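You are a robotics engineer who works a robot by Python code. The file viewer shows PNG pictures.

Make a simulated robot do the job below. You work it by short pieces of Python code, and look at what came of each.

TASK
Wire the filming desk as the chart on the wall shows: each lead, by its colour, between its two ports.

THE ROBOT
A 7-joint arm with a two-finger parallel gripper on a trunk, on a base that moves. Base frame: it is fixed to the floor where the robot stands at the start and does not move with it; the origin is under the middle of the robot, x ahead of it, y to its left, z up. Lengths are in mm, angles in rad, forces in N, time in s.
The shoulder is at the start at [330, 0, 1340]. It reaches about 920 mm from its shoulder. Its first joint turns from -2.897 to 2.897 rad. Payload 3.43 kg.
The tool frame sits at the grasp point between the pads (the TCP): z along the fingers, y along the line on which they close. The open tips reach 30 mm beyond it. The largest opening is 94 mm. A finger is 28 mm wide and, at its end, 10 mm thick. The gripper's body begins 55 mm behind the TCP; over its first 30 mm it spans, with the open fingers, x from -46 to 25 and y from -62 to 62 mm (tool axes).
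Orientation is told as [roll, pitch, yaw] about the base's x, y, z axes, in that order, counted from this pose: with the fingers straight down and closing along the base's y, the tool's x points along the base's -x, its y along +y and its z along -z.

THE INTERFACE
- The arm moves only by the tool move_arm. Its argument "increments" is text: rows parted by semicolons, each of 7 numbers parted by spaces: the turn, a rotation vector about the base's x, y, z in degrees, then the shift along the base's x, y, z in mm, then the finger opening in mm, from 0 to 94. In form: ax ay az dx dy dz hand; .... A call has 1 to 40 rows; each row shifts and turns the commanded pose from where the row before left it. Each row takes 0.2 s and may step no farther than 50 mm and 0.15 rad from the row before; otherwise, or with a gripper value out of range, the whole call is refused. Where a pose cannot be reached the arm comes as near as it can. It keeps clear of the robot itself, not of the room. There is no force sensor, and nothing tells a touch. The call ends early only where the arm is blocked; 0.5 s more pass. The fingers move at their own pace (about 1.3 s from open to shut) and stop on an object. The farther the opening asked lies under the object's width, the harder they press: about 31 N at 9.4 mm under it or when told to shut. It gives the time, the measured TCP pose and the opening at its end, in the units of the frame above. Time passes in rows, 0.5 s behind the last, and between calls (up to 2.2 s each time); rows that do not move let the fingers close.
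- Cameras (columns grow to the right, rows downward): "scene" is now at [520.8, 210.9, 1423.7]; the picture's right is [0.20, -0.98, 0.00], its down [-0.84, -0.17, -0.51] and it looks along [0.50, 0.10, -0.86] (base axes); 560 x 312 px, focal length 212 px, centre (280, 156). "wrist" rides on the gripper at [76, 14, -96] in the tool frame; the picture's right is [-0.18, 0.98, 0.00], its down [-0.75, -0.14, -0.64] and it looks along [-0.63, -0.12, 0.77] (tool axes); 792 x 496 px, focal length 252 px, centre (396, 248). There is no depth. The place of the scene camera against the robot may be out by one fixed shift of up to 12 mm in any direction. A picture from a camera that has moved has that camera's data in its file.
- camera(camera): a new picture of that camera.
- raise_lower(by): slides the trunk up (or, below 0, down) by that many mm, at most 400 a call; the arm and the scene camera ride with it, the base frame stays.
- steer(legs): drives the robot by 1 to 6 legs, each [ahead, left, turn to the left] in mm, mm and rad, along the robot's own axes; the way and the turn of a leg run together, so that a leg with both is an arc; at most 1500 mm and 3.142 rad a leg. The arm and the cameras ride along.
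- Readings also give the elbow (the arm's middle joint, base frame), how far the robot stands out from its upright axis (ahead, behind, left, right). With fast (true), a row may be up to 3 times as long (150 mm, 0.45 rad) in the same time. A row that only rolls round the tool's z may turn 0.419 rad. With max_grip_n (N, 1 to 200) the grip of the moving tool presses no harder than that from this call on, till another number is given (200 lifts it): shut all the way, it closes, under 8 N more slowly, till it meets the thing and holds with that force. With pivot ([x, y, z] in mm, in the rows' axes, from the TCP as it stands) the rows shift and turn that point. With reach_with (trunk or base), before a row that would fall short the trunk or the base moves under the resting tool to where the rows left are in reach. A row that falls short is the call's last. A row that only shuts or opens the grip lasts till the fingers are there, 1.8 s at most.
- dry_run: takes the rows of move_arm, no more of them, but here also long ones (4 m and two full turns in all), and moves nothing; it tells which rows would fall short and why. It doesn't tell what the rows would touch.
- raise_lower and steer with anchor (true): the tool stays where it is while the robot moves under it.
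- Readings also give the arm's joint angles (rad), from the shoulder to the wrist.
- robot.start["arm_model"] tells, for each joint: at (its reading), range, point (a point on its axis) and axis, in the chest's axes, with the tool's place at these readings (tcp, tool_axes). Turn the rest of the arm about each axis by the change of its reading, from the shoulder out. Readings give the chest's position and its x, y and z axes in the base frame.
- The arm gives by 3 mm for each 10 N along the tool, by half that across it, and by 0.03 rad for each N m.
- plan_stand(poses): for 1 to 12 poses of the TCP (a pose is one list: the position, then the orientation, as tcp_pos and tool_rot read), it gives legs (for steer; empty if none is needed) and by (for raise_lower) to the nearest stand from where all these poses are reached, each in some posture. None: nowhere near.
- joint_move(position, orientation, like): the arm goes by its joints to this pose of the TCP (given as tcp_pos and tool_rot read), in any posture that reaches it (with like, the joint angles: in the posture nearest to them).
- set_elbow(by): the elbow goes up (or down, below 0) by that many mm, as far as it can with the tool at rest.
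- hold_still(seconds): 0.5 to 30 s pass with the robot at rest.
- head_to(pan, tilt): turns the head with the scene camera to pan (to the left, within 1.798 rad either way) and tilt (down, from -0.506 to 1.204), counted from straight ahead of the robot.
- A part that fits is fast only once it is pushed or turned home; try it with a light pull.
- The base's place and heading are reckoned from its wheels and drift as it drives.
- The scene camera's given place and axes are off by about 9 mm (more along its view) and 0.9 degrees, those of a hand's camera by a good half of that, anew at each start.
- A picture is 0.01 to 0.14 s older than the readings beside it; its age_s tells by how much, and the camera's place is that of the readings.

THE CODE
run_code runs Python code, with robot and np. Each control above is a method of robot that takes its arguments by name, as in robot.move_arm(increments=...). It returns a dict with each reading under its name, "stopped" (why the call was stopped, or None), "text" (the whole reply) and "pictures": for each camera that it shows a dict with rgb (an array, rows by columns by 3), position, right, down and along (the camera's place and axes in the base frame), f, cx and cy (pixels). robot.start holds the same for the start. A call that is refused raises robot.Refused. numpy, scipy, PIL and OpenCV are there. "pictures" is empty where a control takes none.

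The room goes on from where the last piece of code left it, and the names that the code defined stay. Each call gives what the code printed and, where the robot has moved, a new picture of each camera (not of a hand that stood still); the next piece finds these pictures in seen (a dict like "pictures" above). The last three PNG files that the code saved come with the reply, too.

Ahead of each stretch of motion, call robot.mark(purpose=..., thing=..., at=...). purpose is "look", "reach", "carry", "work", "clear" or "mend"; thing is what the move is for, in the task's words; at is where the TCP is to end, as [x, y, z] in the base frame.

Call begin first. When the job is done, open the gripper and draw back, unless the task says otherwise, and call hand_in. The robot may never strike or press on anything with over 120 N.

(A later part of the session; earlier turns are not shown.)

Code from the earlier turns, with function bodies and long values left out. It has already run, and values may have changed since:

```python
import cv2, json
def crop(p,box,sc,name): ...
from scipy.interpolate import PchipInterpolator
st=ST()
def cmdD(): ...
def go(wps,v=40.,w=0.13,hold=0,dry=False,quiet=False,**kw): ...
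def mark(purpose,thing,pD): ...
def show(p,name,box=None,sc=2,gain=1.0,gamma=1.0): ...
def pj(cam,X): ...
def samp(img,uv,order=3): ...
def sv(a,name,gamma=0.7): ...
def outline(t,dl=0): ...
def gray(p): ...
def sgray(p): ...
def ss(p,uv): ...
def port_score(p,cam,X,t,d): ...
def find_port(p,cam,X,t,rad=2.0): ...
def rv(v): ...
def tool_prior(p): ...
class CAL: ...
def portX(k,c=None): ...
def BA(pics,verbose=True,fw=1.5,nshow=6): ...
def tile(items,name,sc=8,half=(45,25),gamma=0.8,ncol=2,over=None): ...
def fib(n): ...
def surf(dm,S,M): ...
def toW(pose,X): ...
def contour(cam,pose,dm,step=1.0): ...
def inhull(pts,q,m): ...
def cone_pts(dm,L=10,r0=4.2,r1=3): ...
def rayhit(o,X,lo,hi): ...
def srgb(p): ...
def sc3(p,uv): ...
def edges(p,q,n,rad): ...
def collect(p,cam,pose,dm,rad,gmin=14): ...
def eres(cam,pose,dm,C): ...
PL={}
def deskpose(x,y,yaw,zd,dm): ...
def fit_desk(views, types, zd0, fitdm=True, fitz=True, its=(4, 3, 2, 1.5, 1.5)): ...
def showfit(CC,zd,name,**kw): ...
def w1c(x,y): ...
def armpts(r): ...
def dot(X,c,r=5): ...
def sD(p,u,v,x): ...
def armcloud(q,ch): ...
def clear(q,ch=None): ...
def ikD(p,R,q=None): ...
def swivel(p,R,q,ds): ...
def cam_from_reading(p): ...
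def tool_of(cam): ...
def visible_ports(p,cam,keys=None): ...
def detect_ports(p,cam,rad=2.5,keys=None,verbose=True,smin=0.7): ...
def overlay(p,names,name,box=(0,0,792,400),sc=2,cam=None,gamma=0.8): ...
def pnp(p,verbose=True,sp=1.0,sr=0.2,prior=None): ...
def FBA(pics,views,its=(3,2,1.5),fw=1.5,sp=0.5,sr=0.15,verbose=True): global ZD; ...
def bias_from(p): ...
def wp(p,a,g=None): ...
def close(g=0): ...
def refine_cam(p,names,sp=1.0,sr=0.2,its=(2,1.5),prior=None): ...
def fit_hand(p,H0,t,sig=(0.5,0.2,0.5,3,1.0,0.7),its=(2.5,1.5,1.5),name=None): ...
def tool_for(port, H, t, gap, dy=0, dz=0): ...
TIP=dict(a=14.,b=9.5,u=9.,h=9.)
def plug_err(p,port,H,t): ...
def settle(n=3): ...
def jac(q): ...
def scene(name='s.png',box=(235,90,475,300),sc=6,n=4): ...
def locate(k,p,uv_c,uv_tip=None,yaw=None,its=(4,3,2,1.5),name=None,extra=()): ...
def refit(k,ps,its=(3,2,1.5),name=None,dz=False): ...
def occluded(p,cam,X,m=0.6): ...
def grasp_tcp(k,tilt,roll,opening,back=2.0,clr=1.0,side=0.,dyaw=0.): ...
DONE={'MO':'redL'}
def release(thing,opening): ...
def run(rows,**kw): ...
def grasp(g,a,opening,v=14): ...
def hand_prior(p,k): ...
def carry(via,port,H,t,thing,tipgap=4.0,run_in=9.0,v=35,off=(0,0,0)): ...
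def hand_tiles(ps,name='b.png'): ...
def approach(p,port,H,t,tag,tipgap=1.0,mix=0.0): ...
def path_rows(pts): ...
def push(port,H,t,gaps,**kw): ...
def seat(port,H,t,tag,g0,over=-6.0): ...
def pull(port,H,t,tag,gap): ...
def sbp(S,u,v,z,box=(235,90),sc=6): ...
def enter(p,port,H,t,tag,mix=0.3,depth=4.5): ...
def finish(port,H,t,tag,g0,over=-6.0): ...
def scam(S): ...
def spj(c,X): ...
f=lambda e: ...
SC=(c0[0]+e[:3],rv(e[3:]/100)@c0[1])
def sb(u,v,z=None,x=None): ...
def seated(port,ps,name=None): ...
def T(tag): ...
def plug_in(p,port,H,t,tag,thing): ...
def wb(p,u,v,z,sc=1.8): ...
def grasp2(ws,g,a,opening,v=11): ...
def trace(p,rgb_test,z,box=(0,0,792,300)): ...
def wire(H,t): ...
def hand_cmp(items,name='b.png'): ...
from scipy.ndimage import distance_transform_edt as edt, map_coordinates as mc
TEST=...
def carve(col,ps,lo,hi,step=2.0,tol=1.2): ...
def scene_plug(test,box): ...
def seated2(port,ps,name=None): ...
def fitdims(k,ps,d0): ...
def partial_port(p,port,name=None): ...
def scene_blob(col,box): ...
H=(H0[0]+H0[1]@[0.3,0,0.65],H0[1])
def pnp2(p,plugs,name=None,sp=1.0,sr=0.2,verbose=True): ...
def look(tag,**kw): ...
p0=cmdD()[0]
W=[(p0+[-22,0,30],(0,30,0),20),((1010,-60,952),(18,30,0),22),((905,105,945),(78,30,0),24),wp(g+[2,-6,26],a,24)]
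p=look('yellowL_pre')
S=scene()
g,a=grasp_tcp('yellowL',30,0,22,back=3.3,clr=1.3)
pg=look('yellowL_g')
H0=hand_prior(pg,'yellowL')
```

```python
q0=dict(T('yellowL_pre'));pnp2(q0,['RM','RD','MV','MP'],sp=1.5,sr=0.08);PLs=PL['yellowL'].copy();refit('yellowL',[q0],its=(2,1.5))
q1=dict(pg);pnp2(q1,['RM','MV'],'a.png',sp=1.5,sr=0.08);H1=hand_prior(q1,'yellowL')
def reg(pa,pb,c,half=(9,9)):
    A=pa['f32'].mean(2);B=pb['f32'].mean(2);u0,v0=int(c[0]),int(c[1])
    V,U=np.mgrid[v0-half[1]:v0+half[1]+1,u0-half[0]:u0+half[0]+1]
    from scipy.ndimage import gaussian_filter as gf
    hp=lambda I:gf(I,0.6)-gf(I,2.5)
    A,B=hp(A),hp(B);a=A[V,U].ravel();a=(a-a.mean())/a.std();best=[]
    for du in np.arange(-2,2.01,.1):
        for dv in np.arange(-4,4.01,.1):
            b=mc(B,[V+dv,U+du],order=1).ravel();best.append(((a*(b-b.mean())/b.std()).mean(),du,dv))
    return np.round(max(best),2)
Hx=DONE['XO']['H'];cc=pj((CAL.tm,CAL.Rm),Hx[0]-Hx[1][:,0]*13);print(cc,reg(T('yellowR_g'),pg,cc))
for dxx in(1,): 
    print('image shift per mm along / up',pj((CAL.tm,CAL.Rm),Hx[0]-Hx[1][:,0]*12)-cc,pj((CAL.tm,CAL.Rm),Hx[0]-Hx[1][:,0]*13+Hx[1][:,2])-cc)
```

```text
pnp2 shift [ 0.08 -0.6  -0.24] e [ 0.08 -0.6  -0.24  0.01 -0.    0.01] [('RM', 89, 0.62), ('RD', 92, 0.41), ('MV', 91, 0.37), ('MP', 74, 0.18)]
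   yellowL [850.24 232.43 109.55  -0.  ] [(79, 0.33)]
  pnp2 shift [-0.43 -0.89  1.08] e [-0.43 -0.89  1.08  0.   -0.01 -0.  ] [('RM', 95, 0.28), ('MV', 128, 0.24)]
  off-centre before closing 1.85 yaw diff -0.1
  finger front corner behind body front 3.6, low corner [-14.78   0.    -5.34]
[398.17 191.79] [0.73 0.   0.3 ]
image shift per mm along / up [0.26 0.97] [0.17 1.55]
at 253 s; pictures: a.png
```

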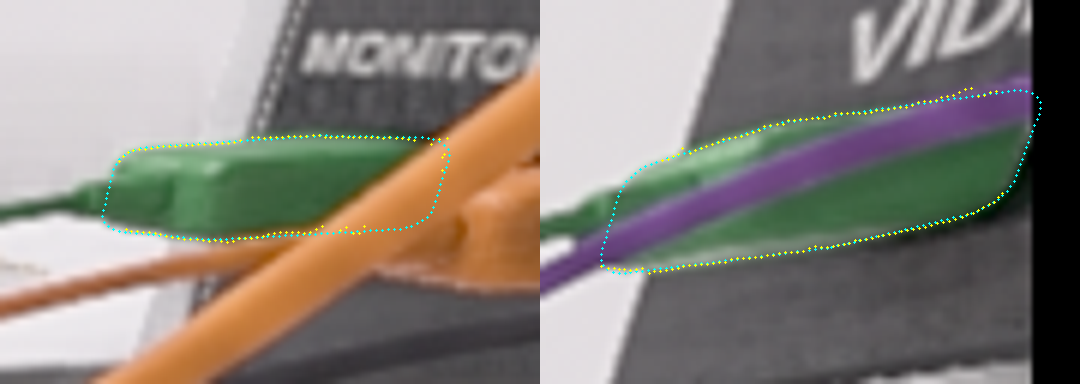

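```python
H=(H1[0]+H1[1]@[-0.55,0,-0.42],H1[1])
st.bp=np.array([1.8,-2.3,-1.1]);st.ba=np.array([0,-0.15,0])
via=[((860,197,874),(104,30,0),0),((895,98,943),(62,30,0),0),((972,-18,962),(16,30,0),0),((1028,-48,950),(1,30,0),0)]
h1,a1=tool_for('CS',H,'a',TIP['a']+4);print(h1,a1)
go(via+[(h1,a1,0)],v=35,dry=True)
carry(via,'CS',H,'a','yellow lead, left plug to CAMERA SOUND',tipgap=4.0,run_in=7,v=30)
LM=['XO','HE','HD','MO']
p=look('CS_pre');plug_err(p,'CS',H,'a');hand_cmp([(pg,H,'a'),(p,H,'a')]);show(p,'a.png',None,1.8,gamma=0.8);S=scene()
print(st.r['elbow'],clear(st.r['joint angles']),p['obs'].keys())
```

```text
[1070.93  -49.95  944.55] [ 0.13 30.16  0.  ]
19 every row is in reach
rows 22
t 257.2 tcpD [1071.07  -48.91  945.  ] [ 0.31 30.08  0.  ] err [ 1.94 -1.26 -0.65] [ 0.18 -0.23  0.  ] grip 10.7 stop None q [-1.859, -0.733, 1.614, 1.824, 0.541, -1.306, 0.428]
  vis [1071.    -51.08  944.66] [ 0.31 30.08  0.03] -cmd [ 1.87 -3.43 -0.99] [ 0.18 -0.23  0.03] -read [-0.1  -0.94  0.05] n 3 rms 0.01
  pnp2 shift [-0.17 -0.03  0.08] e [-0.27 -0.97  0.13 -0.03 -0.04 -0.02] [('XO', 78, 0.13), ('HE', 108, 0.22), ('HD', 106, 0.14), ('MO', 116, 0.21)]
  CS: tip [-4.14 -1.03  0.13] gap 18.14 yaw 0.15 pitch -0.08 roll 0.02
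Traceback (most recent call last):
  File "code136", line 9, in <module>
    print(st.r['elbow'],clear(st.r['joint angles']),p['obs'].keys())
                        ~~~~~^^^^^^^^^^^^^^^^^^^^^^
  File "code18", line 12, in clear
    P,W=armcloud(q,ch);d=np.hypot(np.maximum(1120-P[:,0],0),np.maximum(P[:,2]-1055,0));i=d.argmin()
        ~~~~~~~~^^^^^^
  File "code18", line 3, in armcloud
    T,pts,axs=fk(np.array(q),True);C=Rz(-PSI)@np.array(st.r['chest axes']).T
              ~~^^^^^^^^^^^^^^^^^^
  File "code6", line 9, in fk
    R=Rot.from_rotvec(AX[i]*(q[i]-q0[i])).as_matrix()
                                  ~~^^^
KeyError: 0
at 257 s; pictures: scene, wrist, b.png, a.png, s.png
```

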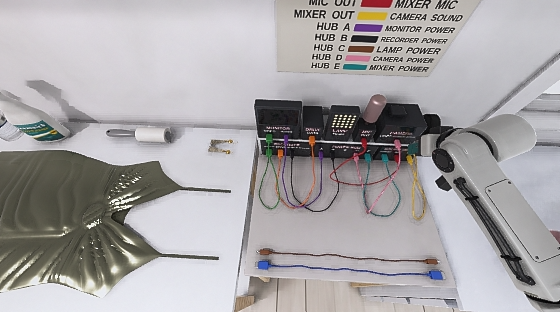

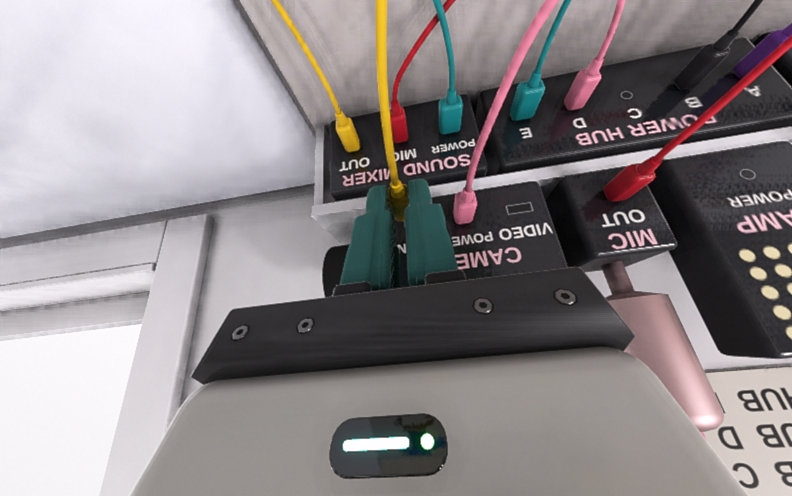

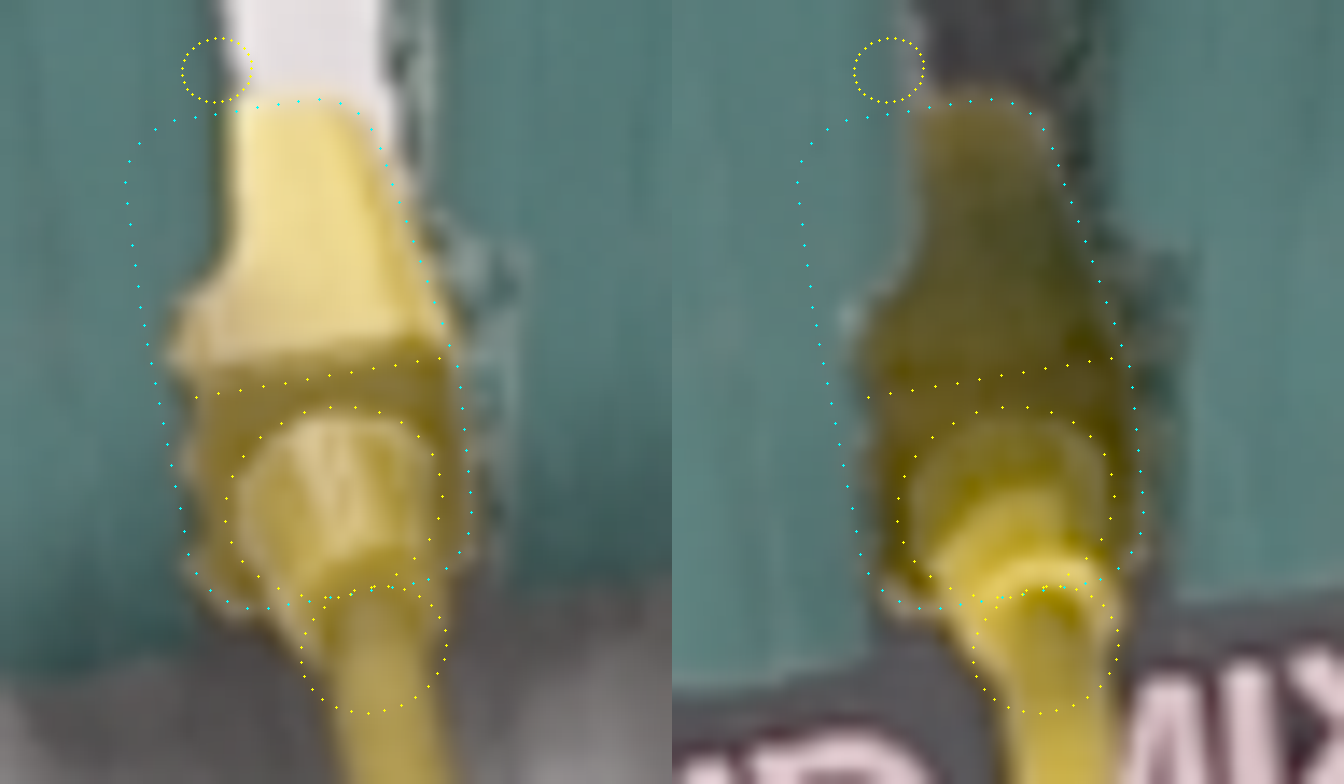

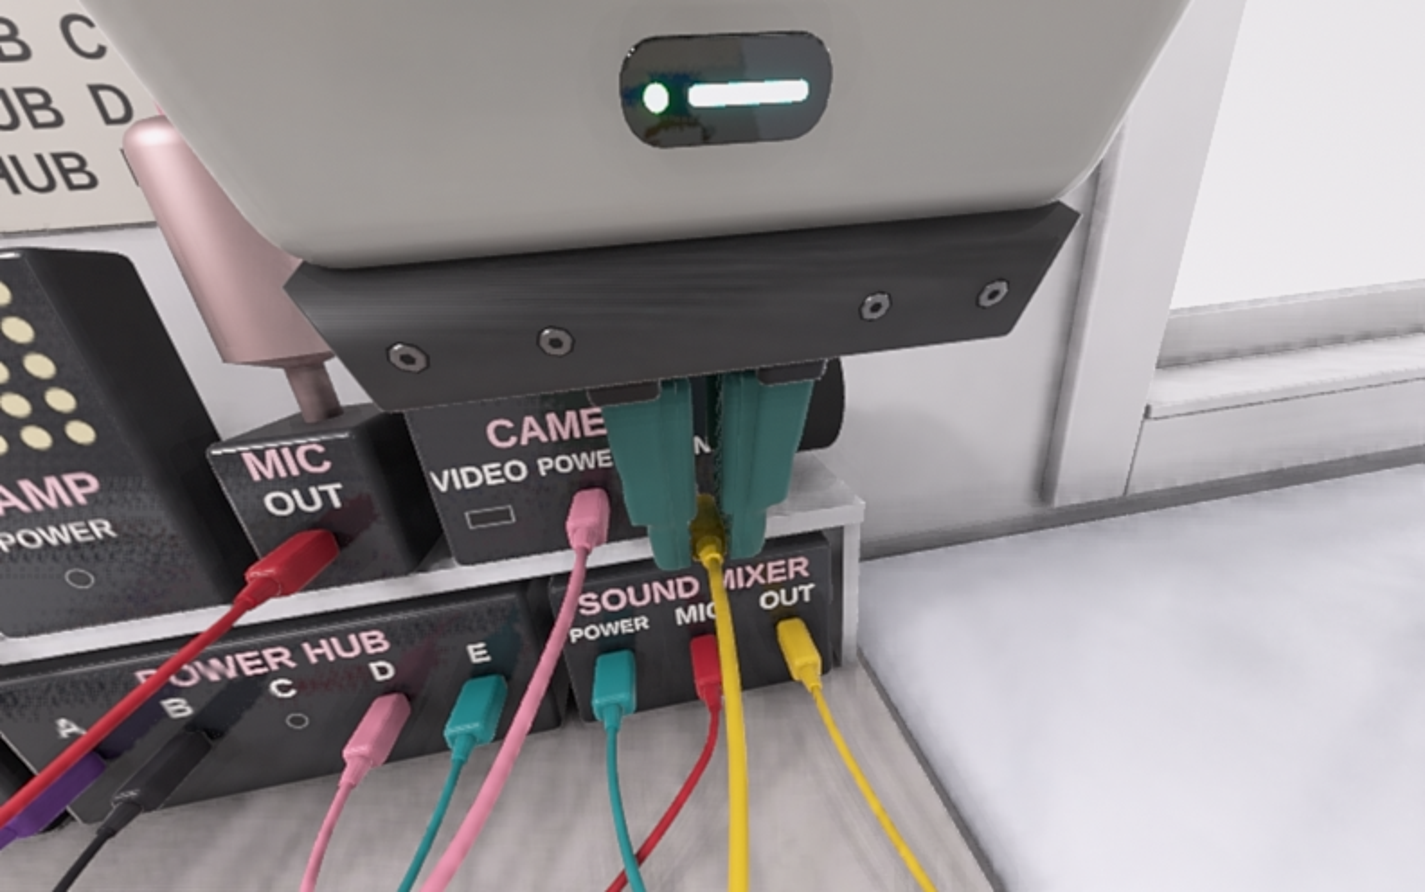

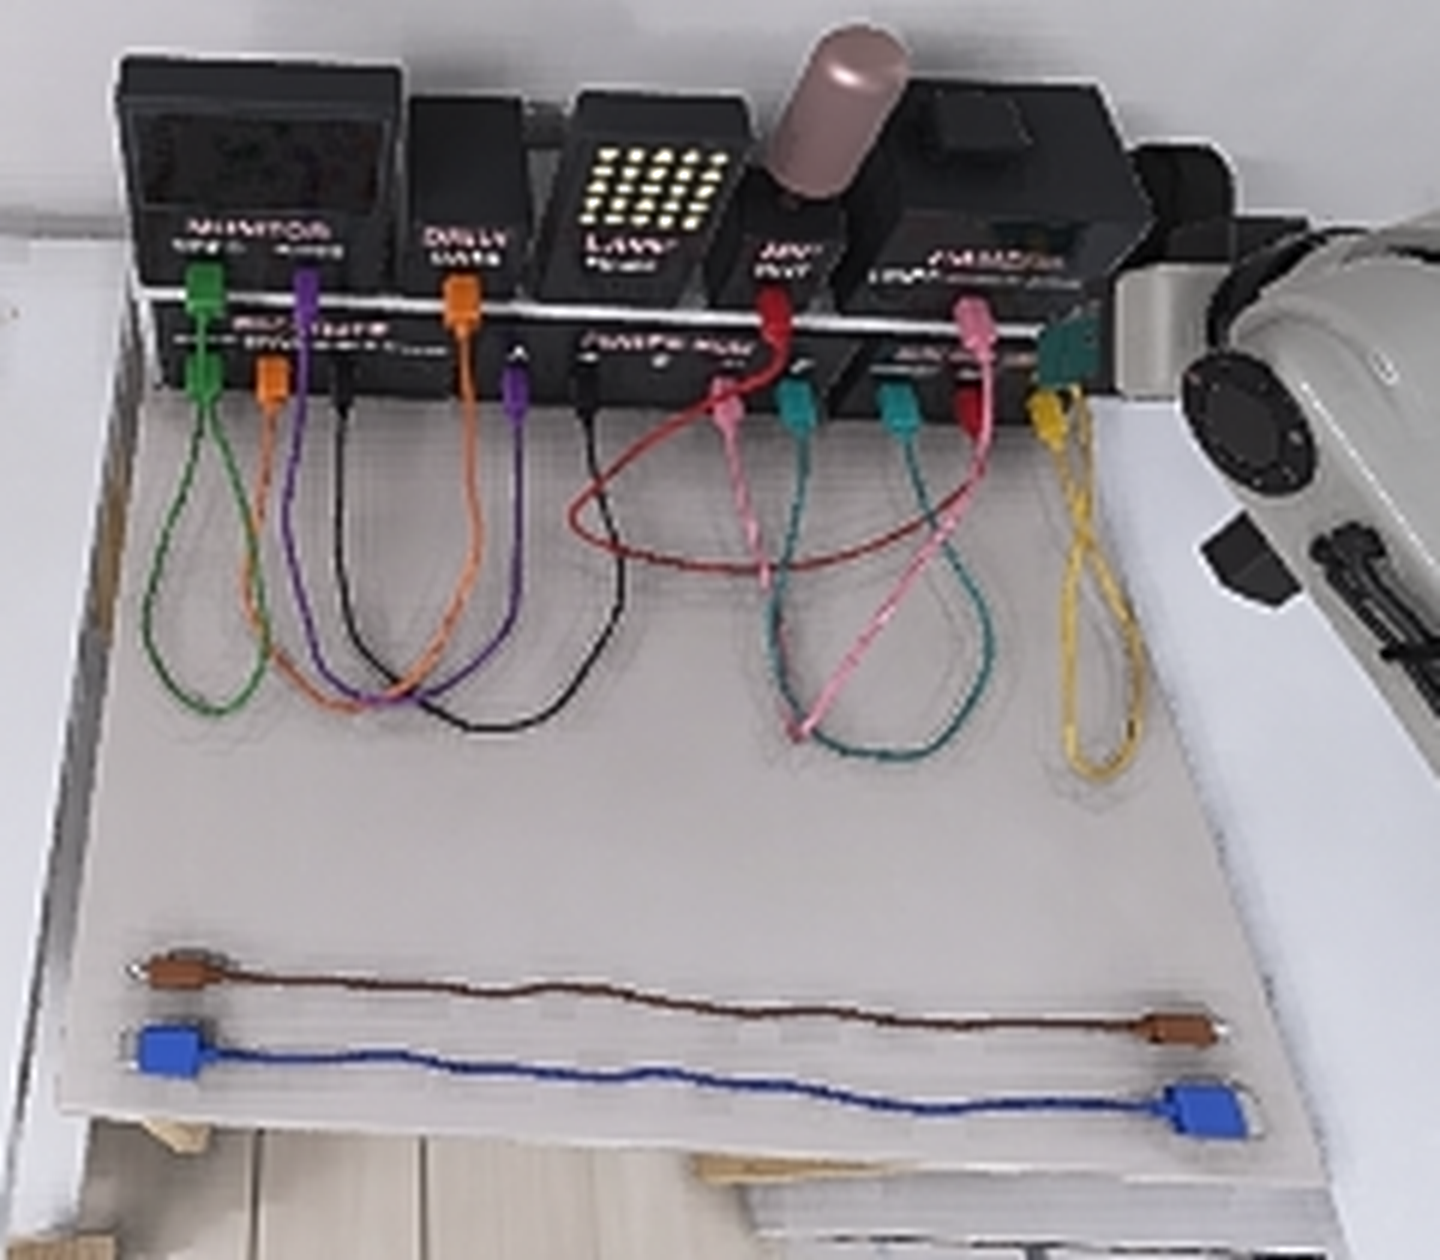

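```python
am=robot.start['arm_model'];print(type(am),am.keys() if isinstance(am,dict) else am[0])
J=am['joints'] if isinstance(am,dict) and 'joints' in am else am
try:
    q0=np.array([j['at'] for j in J]);print(q0,clear(st.r['joint angles']),st.r['elbow'])
except Exception as e: print(e,am)
seated2('XO',[p]);seated2('CP',[p]);seated2('XP',[p])
plug_in(p,'CS',H,'a','CS','yellow lead, left plug into CAMERA SOUND')
```

```text
<class 'dict'> dict_keys(['at', 'range', 'point', 'axis', 'slides', 'tcp', 'tool_axes'])
string indices must be integers, not 'str' {'at': [-0.60441, 1.05837, 1.54619, 1.8572, -1.08123, -1.73084, -1.20637], 'range': [[-2.86234, 2.86234], [-1.15192, 2.16421], [-2.56563, 2.56563], [0.03491, 2.56563], [-2.86234, 2.86234], [-2.00713, 2.00713], [-3.00197, 3.00197]], 'point': [[-0.3, 0.0, 100.3], [-0.3, 0.0, 0.3], [79.5, 55.1, -54.3], [287.5, 153.1, -180.8], [356.5, 65.2, -181.4], [374.9, -164.2, -145.8], [374.9, -164.2, -215.8]], 'axis': [[0.0002, 0.0, -1.0], [0.5683, -0.8228, 0.0001], [0.7172, 0.4953, -0.4902], [-0.3891, -0.2988, -0.8714], [0.352, -0.9224, 0.1591], [-0.9343, -0.3565, -0.0002], [0.0001, 0.0003, -1.0]], 'slides': [False, False, False, False, False, False, False], 'tcp': [374.9, -164.1, -350.8], 'tool_axes': [[-1.0, -0.0001, -0.0001], [-0.0001, 1.0, 0.0003], [0.0001, 0.0003, -1.0]]}
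XO dx 0.29 [ 0.29  0.07 -0.02  1.09  0.18  0.05  0.56] [(79, 0.14)]
CP dx 0.48 [ 0.43 -0.16 -0.03 -0.52  0.15  0.15  0.48] [(79, 0.14)]
XP dx 0.44 [ 0.43 -0.13 -0.02 -0.67  0.16  0.07  0.36] [(96, 0.16)]
  CS: tip [-4.14 -1.03  0.13] gap 18.14 yaw 0.15 pitch -0.08 roll 0.02
  CS: tip [-4.14 -1.03  0.13] gap 18.14 yaw 0.15 pitch -0.08 roll 0.02
t 258.5 tcpD [1078.52  -49.54  944.8 ] [ 0.25 30.02  0.  ] err [ 0.83 -2.72 -0.72] [ 0.23 -0.34  0.01] grip 10.7 stop None q [-1.89, -0.745, 1.627, 1.796, 0.546, -1.295, 0.436]
  vis [1078.92  -50.16  944.24] [ 0.14 30.   -0.01] -cmd [ 1.22 -3.34 -1.28] [ 0.12 -0.37  0.  ] -read [ 0.14  0.32 -0.1 ] n 3 rms 0.01
  pnp2 shift [-0.01 -0.01  0.02] e [ 0.13  0.31 -0.08 -0.02  0.07 -0.01] [('XO', 83, 0.12), ('HE', 115, 0.23), ('HD', 113, 0.12), ('MO', 125, 0.23)]
  CS: tip [ 3.9  -0.23 -0.41] gap 10.10 yaw 0.01 pitch -0.16 roll -0.01
t 259.9 tcpD [1089.94  -49.06  944.8 ] [ 0.17 29.28 -0.05] err [-3.26 -2.28 -0.72] [ 0.14 -1.09 -0.04] grip 10.7 stop None q [-1.937, -0.771, 1.648, 1.752, 0.571, -1.288, 0.445]
  vis [1090.    -50.1   944.81] [ 0.1  29.29 -0.01] -cmd [-3.2  -3.31 -0.71] [ 0.07 -1.08 -0.  ] -read [-0.07 -0.99  0.16] n 2 rms 0.01
  pnp2 shift [ 0.13  0.01 -0.06] e [ 0.06 -0.98  0.1   0.   -0.01  0.1 ] [('XO', 90, 0.14), ('HE', 124, 0.3), ('HD', 124, 0.12), ('MO', 141, 0.21)]
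  CS: tip [14.77 -0.18 -0.46] gap -0.77 yaw 0.01 pitch -0.85 roll -0.01
t 260.6 tcpD [1089.5  -50.5  943.8] [ 0.05 30.42 -0.05] err [ 3.23 -3.7  -1.72] [ 0.03  0.06 -0.04] grip 10.7 stop None q [-1.92, -0.761, 1.639, 1.763, 0.553, -1.272, 0.442]
  vis [1089.19  -50.24  944.18] [ 0.13 30.43  0.01] -cmd [ 2.92 -3.44 -1.33] [0.11 0.07 0.02] -read [-0.14  0.22 -0.22] n 2 rms 0.01
  pnp2 shift [ 0.28  0.06 -0.13] e [ 0.14  0.28 -0.35  0.1  -0.01  0.09] [('XO', 91, 0.1), ('HE', 125, 0.28), ('HD', 126, 0.14), ('MO', 142, 0.22)]
  CS: tip [14.67 -0.22 -0.28] gap -0.67 yaw 0.06 pitch 0.27 roll 0.02
at 261 s; pictures: scene, wrist, b.png
```

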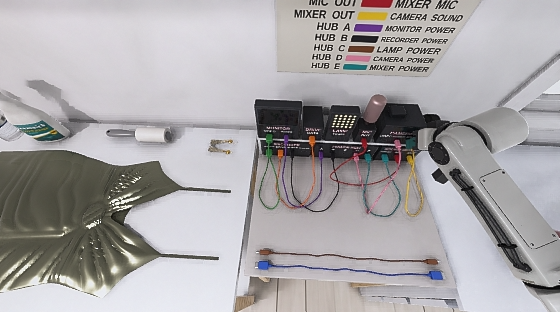

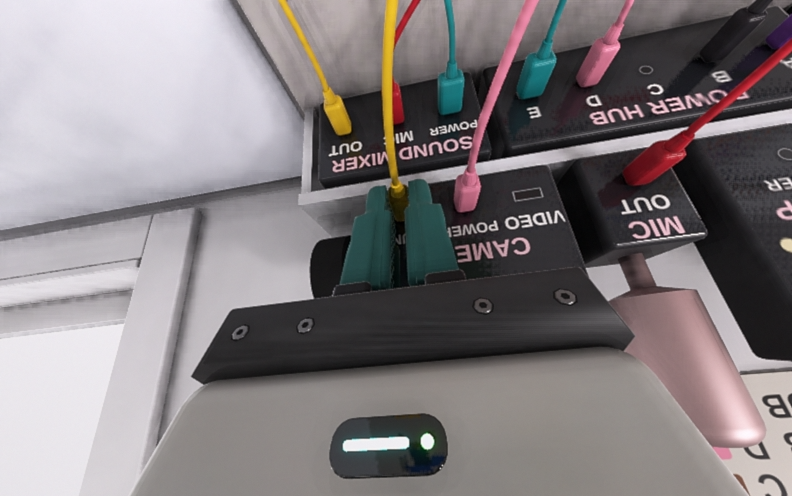

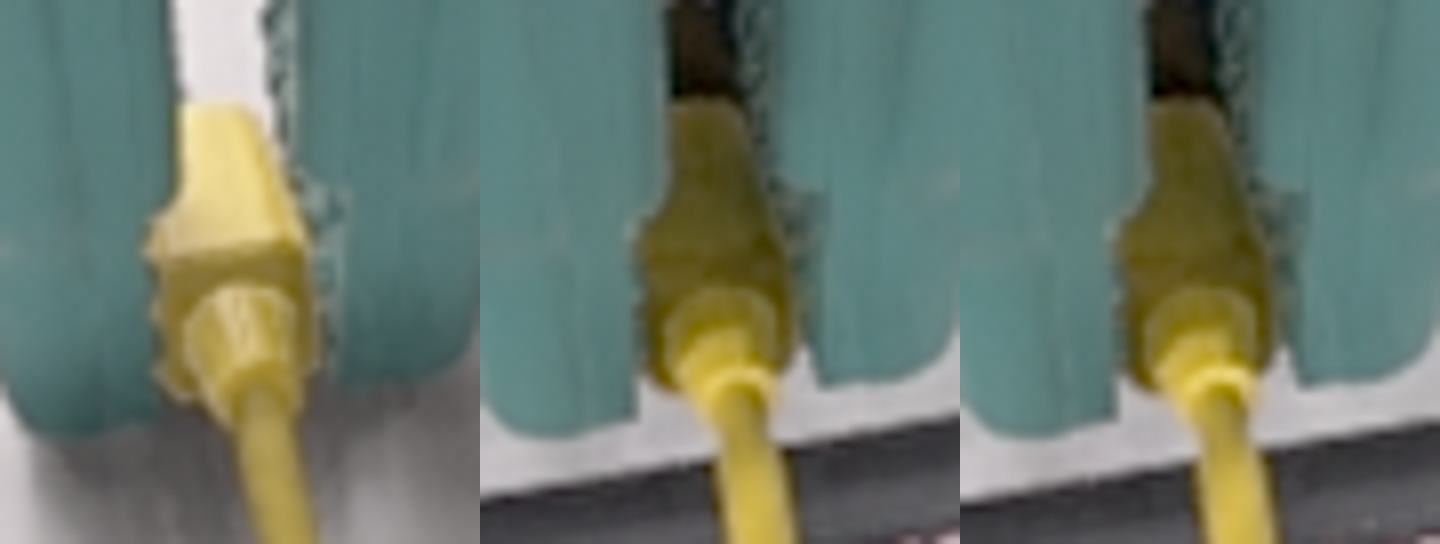

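```python
DONE['CS']=dict(H=H);LM=[]
q0=np.array(am['at']);print(clear(st.r['joint angles']),st.r['elbow'])
S=scene(n=8)
def scene_mask(col):
    a=cv2.resize(S['rgb'],None,fx=1,fy=1).astype(float);return a
def pjs(G):
    c=(G-SC[0])@SC[1];return np.c_[c[:,0]/c[:,2]*211.6+280,c[:,1]/c[:,2]*211.6+156]
def carve2(col,ps,lo,hi,step,poly):
    G=carve(col,ps,lo,hi,step,0.4);uv=pjs(G);U=np.c_[(uv[:,0]-235)*6,(uv[:,1]-90)*6]
    poly=np.array(poly,float);t=np.linspace(0,len(poly)-1,600);C=PchipInterpolator(np.arange(len(poly)),poly)(t)
    from scipy.spatial import cKDTree
    d,i=cKDTree(C).query(U);G,i=G[d<5],i[d<5];out=[]
    for k in range(0,600,30):
        m=(i>=k-8)&(i<=k+8)
        if m.sum()>0: out.append(np.median(G[m],0));print(k,out[-1].round(),G[m].std(0).round(1))
    return np.array(out)
redpoly=[(778,350),(765,377),(720,398),(660,435),(610,472),(580,502),(573,520),(585,537),(620,552),(680,566),(750,571)]
RED=carve2('red',[T('CS_pre')],(1000,60,800),(1100,200,930),1.0,redpoly)
print()
RED2=carve2('red',[T('MV_pre')],(1000,60,800),(1100,200,930),1.0,redpoly)
```

```text
(np.float64(43.2), array([1077.,  -50., 1059.]), array([ 985.,  -50., 1121.]), np.float64(1010.0)) [657.7, 46.0, 1075.2]
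0 [1084.   85.  916.] [1.6 1.1 1.4]
30 [1077.   88.  914.] [1.7 1.2 1.1]
60 [1071.   92.  911.] [1.8 1.1 1.2]
90 [1068.  100.  906.] [1.7 1.7 1.6]
120 [1066.  111.  899.] [1.8 1.9 1.7]
150 [1061.  123.  891.] [2.  2.3 1.8]
180 [1058.  134.  882.] [0.9 0.9 1. ]

0 [1085.   85.  915.] [1.4 1.6 1.5]
60 [1078.   86.  896.] [0.5 0.8 1.1]
90 [1074.   96.  896.] [1.3 2.5 2.6]
120 [1068.  110.  895.] [1.8 2.7 3.6]
150 [1063.  122.  887.] [2.  2.9 4.5]
180 [1056.  135.  878.] [1.7 2.6 4.1]
210 [1050.  148.  870.] [1.7 2.5 3.3]
240 [1042.  158.  864.] [1.4 2.1 2.9]
270 [1036.  166.  858.] [1.2 1.9 3.1]
300 [1031.  171.  852.] [1.  1.8 2.7]
330 [1029.  173.  846.] [0.9 1.7 2.3]
360 [1026.  174.  843.] [1.1 1.7 1.7]
390 [1023.  171.  838.] [1.5 1.6 1.8]
420 [1022.  165.  833.] [1.5 1.5 1.8]
450 [1023.  156.  825.] [0.8 1.9 1.8]
480 [1025.  146.  817.] [0. 0. 0.]
at 261 s; pictures: s.png
```

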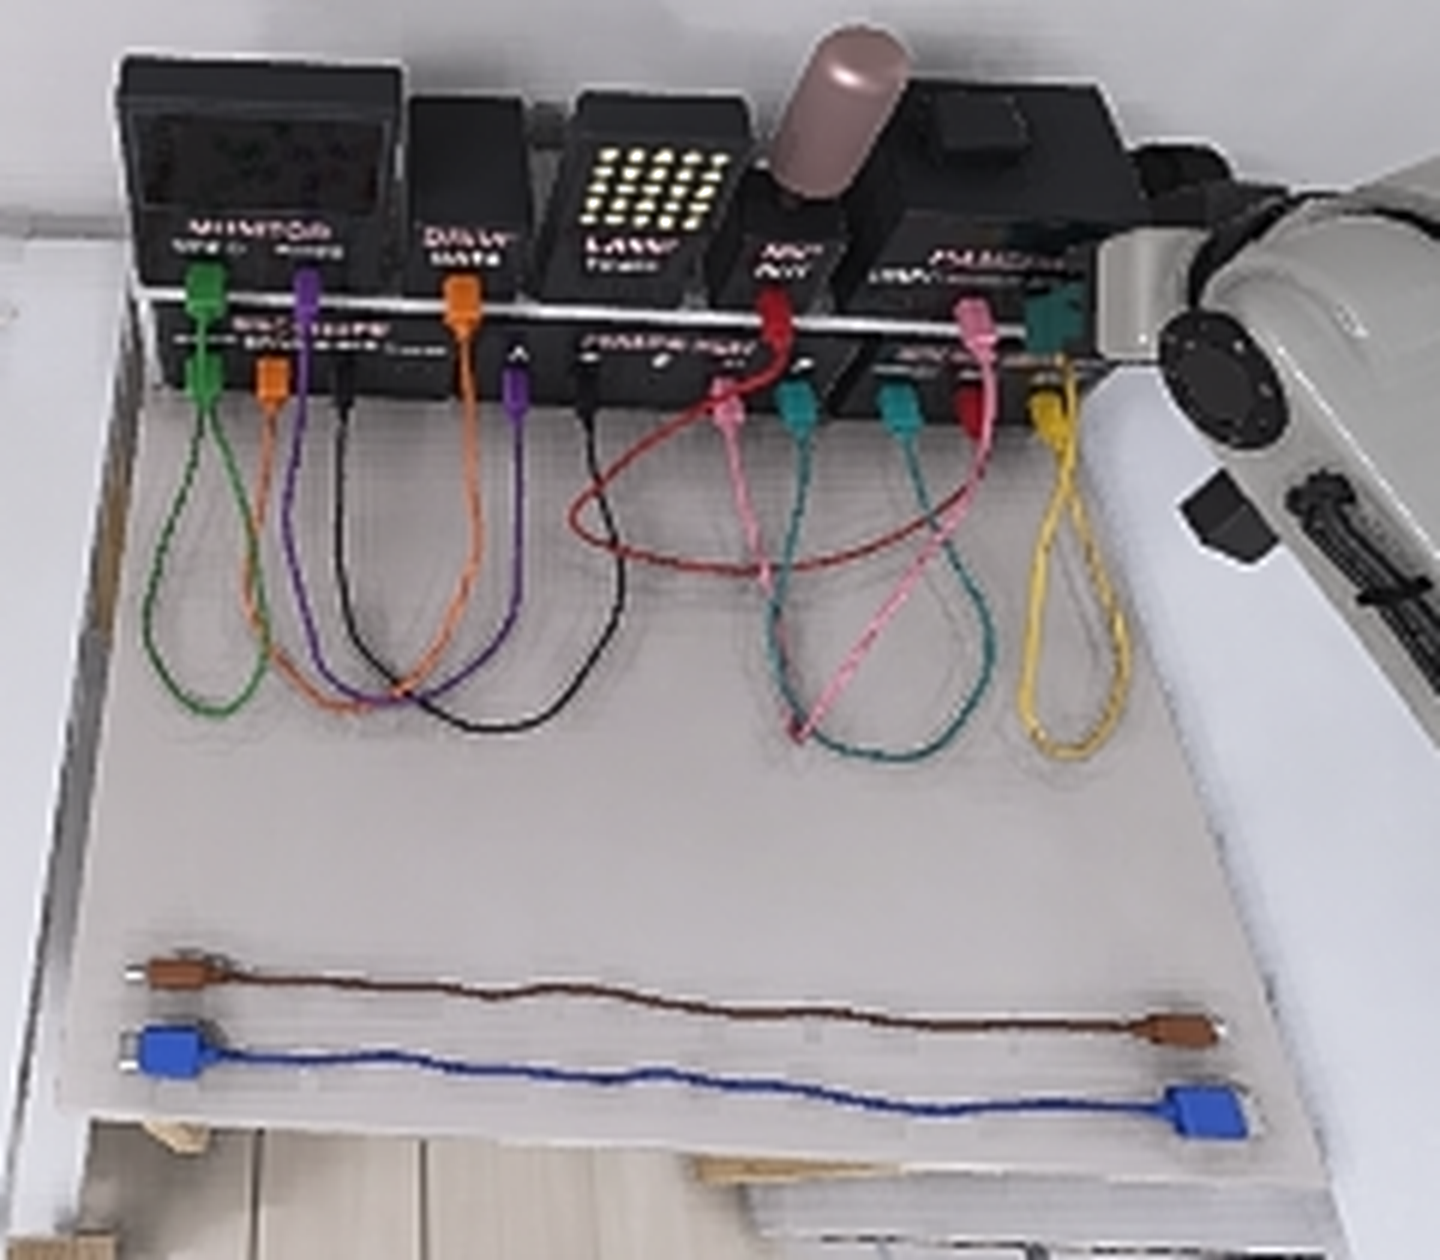

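```python
PL['brownR']=np.array([810.2,-78.6,-89.3])
st.bp=np.array([1.8,-2.0,-0.8]);st.ba=np.array([0,-0.1,0])
g,a=grasp_tcp('brownR',36,0,20,back=3.0,clr=1.3,side=1.5);print(g,a)
p0=cmdD()[0]
W=[(p0+[-22,0,28],(0,30,0),20),((985,-50,975),(-20,32,0),20),((850,-48,925),(-74,35,0),20),wp(g+[0,6,26],a,20)]
go(W,v=45,dry=True)
release('yellow lead, left plug',20)
mark('reach','brown lead, right plug',g)
go(W,v=42,hold=1)
p=look('brownR_pre');refit('brownR',[p],its=(3,2,1.5,1.5),name='b.png');PL['blueR']=np.array([779,-78.5,-89.5]);refit('blueR',[p],its=(3,2,1.5));show(p,'a.png',None,1.8,gamma=0.8);S=scene()
print(st.r['elbow'],clear(st.r['joint angles']))
```

```text
[811.47 -59.62 833.35] [-89.3  36.    0. ]
16 every row is in reach
t 261.6 tcpD [1086.72  -49.64  944.2 ] [ 0.11 30.42  0.05] err [ 0.45 -2.84 -1.32] [0.08 0.06 0.06] grip 19.7 stop None q [-1.915, -0.757, 1.635, 1.768, 0.552, -1.274, 0.44]
t 265.5 tcpD [811.41 -54.4  860.3 ] [-89.2   35.98  -0.09] err [ 1.74 -2.78  0.15] [ 0.1  -0.12 -0.09] grip 19.7 stop None q [-0.906, -0.375, 0.66, 2.0, -0.396, -1.843, 1.735]
  vis [811.72 -54.95 860.14] [-89.21  36.05  -0.13] -cmd [ 2.05 -3.32 -0.01] [ 0.09 -0.05 -0.13] -read [0. 0. 0.] n 0 rms nan
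   brownR [810.56 -79.39 -89.28  -0.  ] [(82, 0.18)]
   blueR [779.62 -79.29 -89.01  -0.  ] [(82, 0.19)]
[460.0, 134.8, 983.2] (np.float64(260.3), array([ 860.,   41., 1037.]), array([ 810.,   65., 1026.]), np.float64(913.0))
at 265 s; pictures: scene, wrist, b.png, a.png, s.png
```

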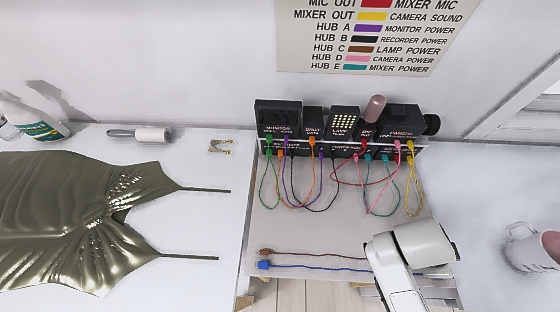

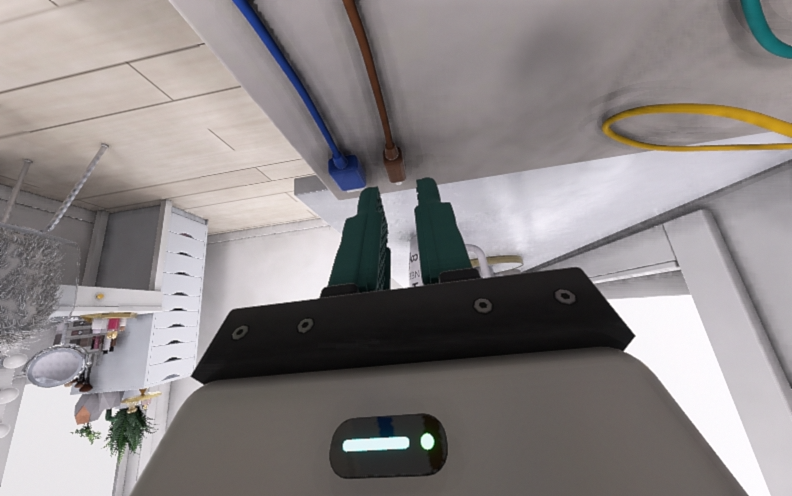

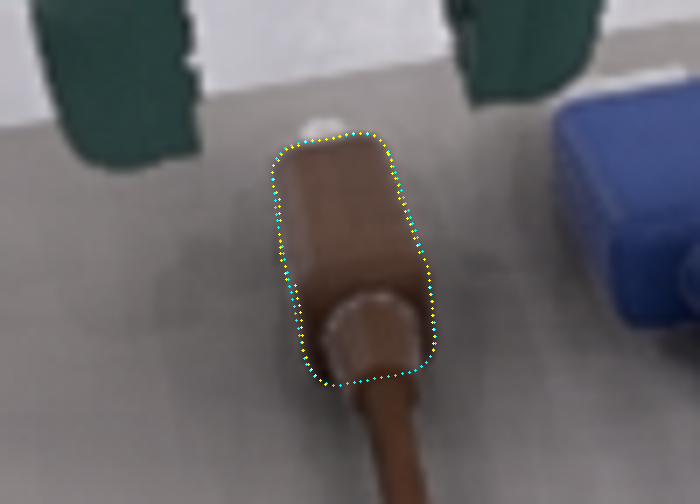

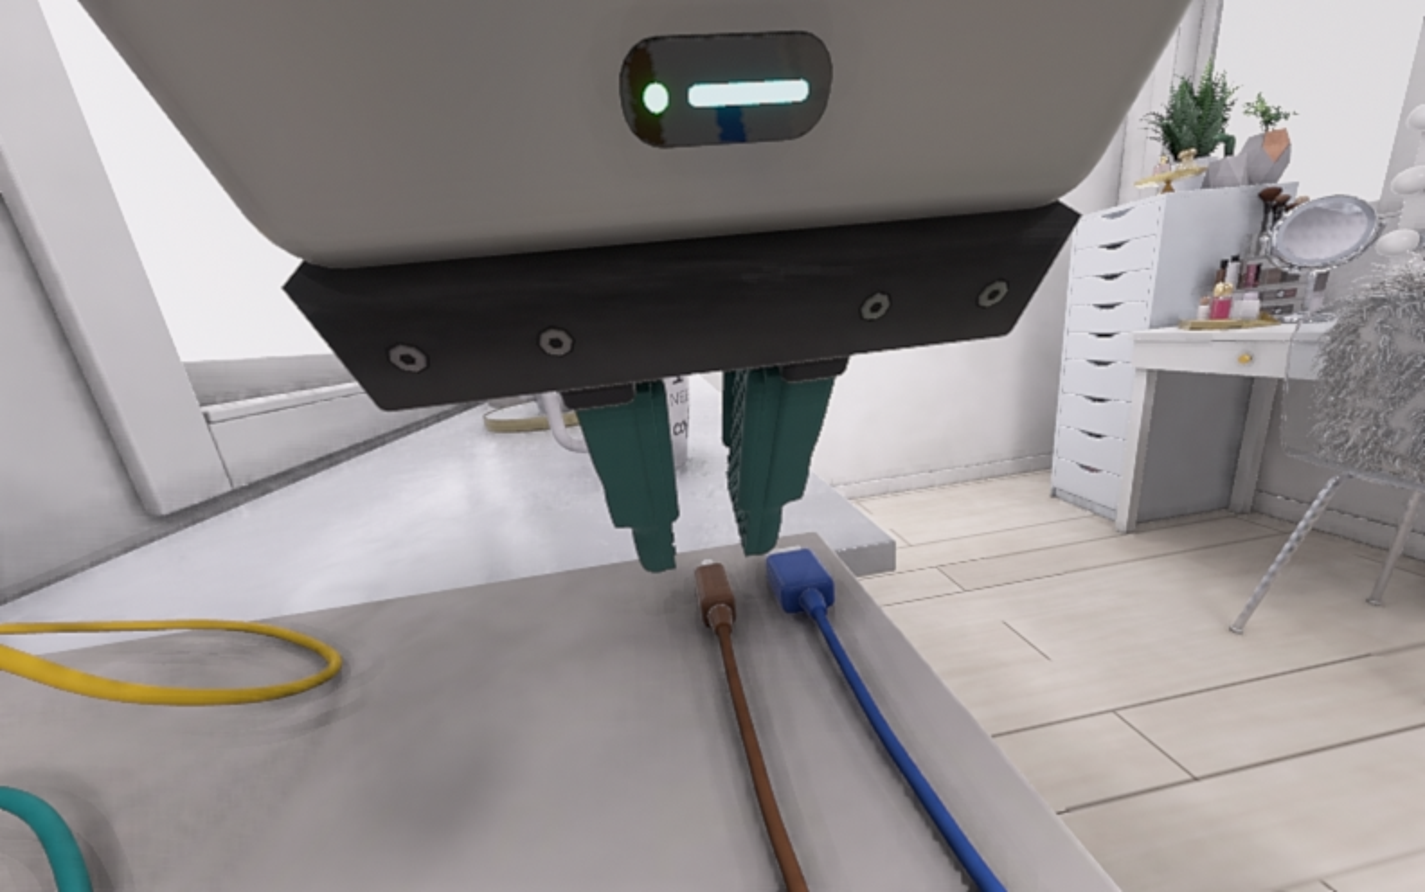

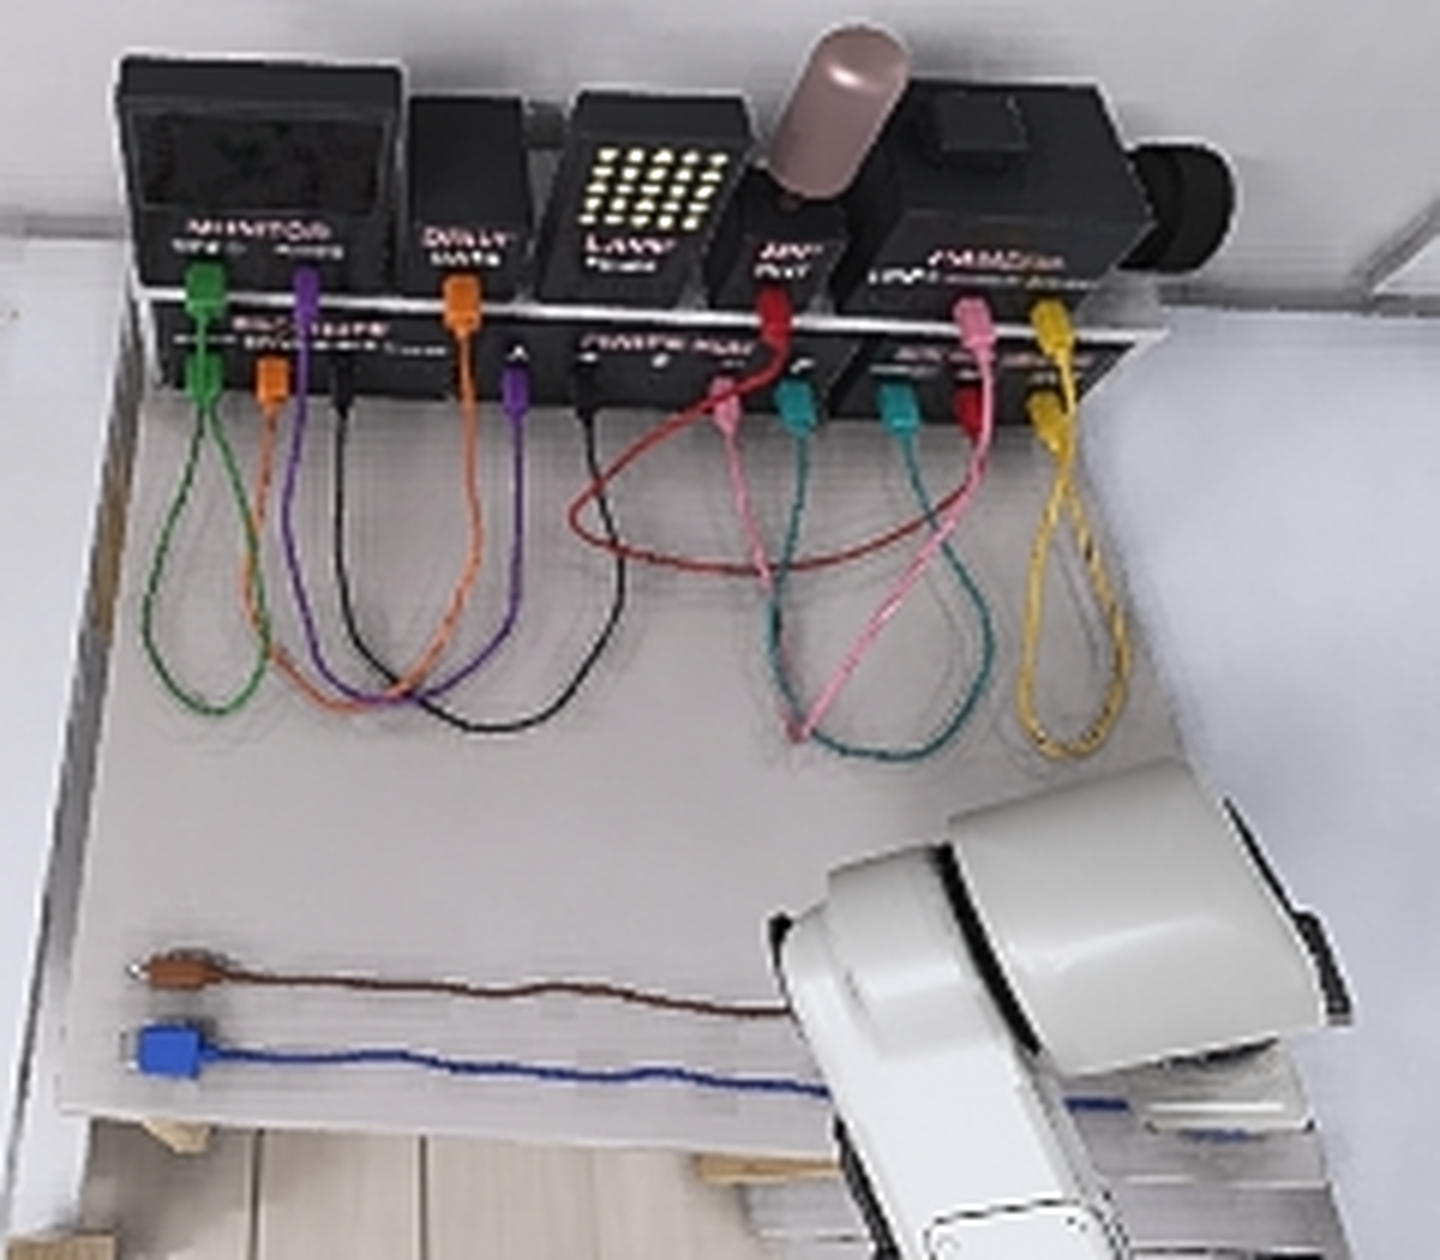

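```python
st.bp=np.array([1.5,-2.3,-0.2]);st.ba=np.array([0.0,-0.1,0.])
g,a=grasp_tcp('brownR',36,0,20,back=3.0,clr=1.3,side=1.2);print(g,a)
mark('reach','brown lead, right plug',g)
grasp(g,a,20)
pg=look('brownR_g');H0=hand_prior(pg,'brownR');Ha=fit_hand(pg,H0,'b',sig=(0.6,0.1,0.5,0.5,0.2,0.1))
hand_cmp([(pg,H0,'b'),(pg,Ha,'b')]);print(st.r['elbow'],clear(st.r['joint angles']))
old=PL['blueR'].copy();refit('blueR',[pg],its=(2,1.5));PL['blueR']=old
```

```text
[811.52 -60.41 833.35] [-89.28  36.     0.  ]
t 267.4 tcpD [810.84 -61.15 831.7 ] [-89.15  36.15  -0.19] err [ 0.82 -3.04 -1.85] [ 0.13  0.05 -0.19] grip 10.9 stop None q [-0.915, -0.391, 0.653, 1.925, -0.38, -1.772, 1.784]
  vis [810.95 -60.88 831.77] [-89.2   36.23  -0.13] -cmd [ 0.92 -2.76 -1.78] [ 0.08  0.13 -0.13] -read [0. 0. 0.] n 0 rms nan
  off-centre before closing -0.57 yaw diff 0.1
  finger front corner behind body front 2.5, low corner [-12.07   0.    -6.27]
in hand: d [-1.06 -0.36 -0.57  0.21  0.03 -0.01] sd [0.88 0.17 0.36 0.52 0.2  0.1 ] n 21 rms 0.47
[460.7, 131.3, 986.0] (np.float64(259.6), array([ 860.,   37., 1005.]), array([810.,  60., 998.]), np.float64(889.0))
   blueR [779.76 -77.62 -88.27  -0.  ] [(61, 0.24)]
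at 267 s; pictures: scene, wrist, b.png
```

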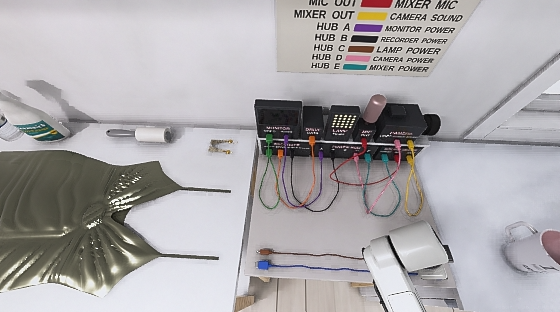

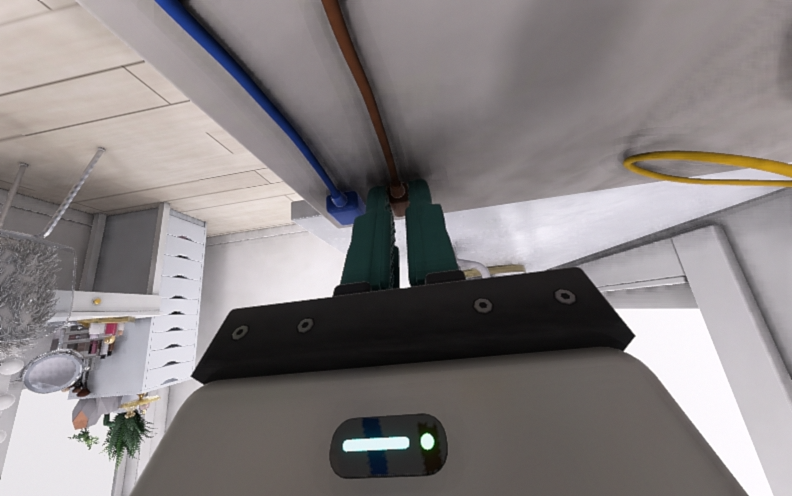

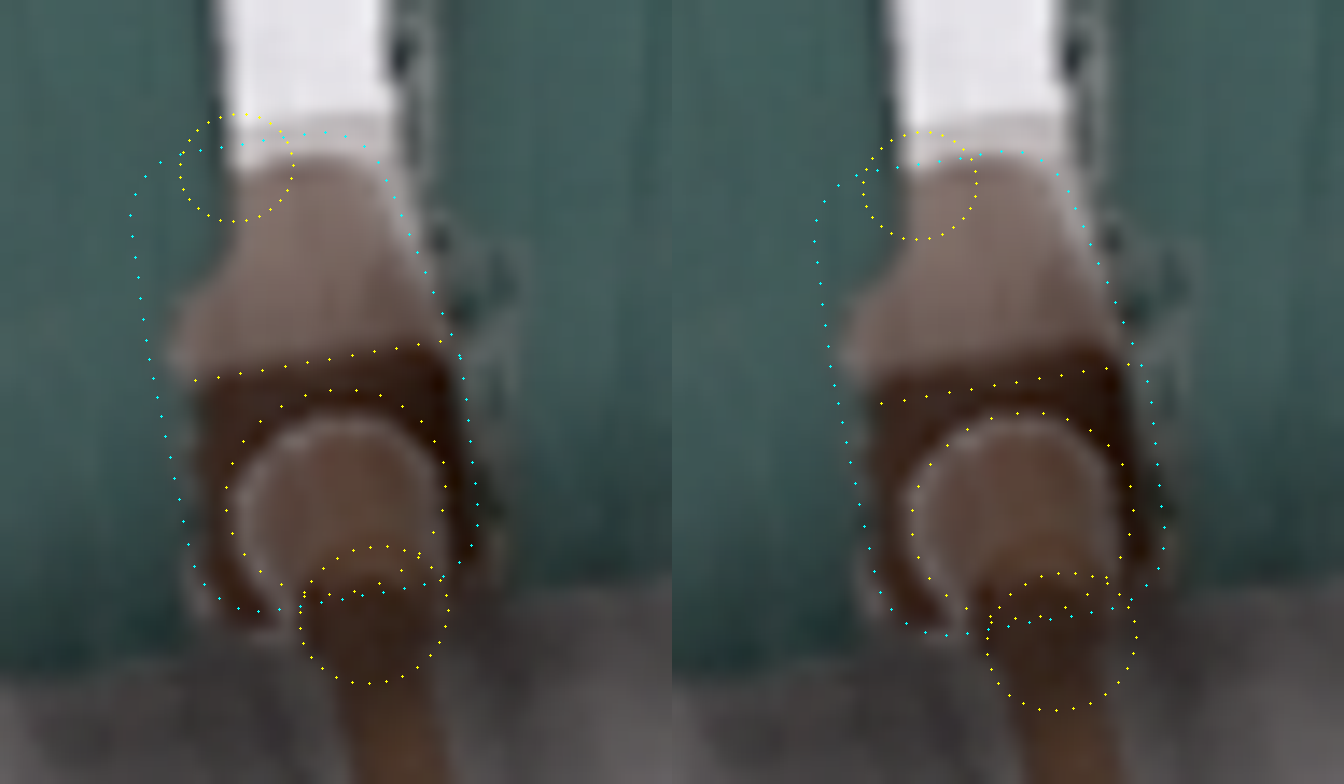

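```python
H=(H0[0]+H0[1]@[0,0,-0.9],H0[1])
st.bp=np.array([1.5,-2.0,-1.1]);st.ba=np.array([0,-0.15,0])
h1,a1=tool_for('HC',H,'b',TIP['b']+4);print(h1,a1)
via=[((818,-58,868),(-86,36,0),0),((893,-12,925),(-50,36,0),0),((945,85,922),(-14,36,0),0),((980,120,884),(-1,36,0),0),((1015,124.5,867),(0,36,0),0)]
go(via+[(h1,a1,0)],v=35,dry=True)
carry(via,'HC',H,'b','brown lead, right plug to HUB C',tipgap=4.0,run_in=10,v=24)
LM=['HE','XP','HA']
p=look('HC_pre');plug_err(p,'HC',H,'b');hand_cmp([(pg,H,'b'),(p,H,'b')]);show(p,'a.png',None,1.8,gamma=0.8);S=scene()
print(st.r['elbow'],clear(st.r['joint angles']),p['obs'].keys())
```

```text
[1073.73  123.18  864.55] [ 0.13 36.23  0.  ]
17 every row is in reach
rows 25
t 272.6 tcpD [1075.11  122.58  864.9 ] [ 0.04 36.04 -0.14] err [ 2.88 -2.6  -0.75] [-0.1  -0.34 -0.14] grip 10.9 stop None q [-2.066, -0.48, 1.494, 1.714, 0.093, -1.159, 0.689]
  vis [1074.52  122.99  864.75] [ 0.01 36.09 -0.21] -cmd [ 2.29 -2.19 -0.9 ] [-0.12 -0.29 -0.21] -read [-0.31  0.38 -0.06] n 1 rms 0.00
  pnp2 shift [-0.44 -0.35  0.14] e [-0.75  0.03  0.07  0.03 -0.01  0.04] [('HE', 90, 0.14), ('XP', 95, 0.16), ('HA', 85, 0.27)]
  HC: tip [-3.72 -0.71  0.24] gap 13.22 yaw -0.11 pitch -0.14 roll -0.19
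[628.4, 141.2, 1011.8] (np.float64(68.8), array([1051.,  123.,  978.]), array([ 954.,  123., 1031.]), np.float64(922.0)) dict_keys(['RC'])
at 273 s; pictures: scene, wrist, b.png, a.png, s.png
```

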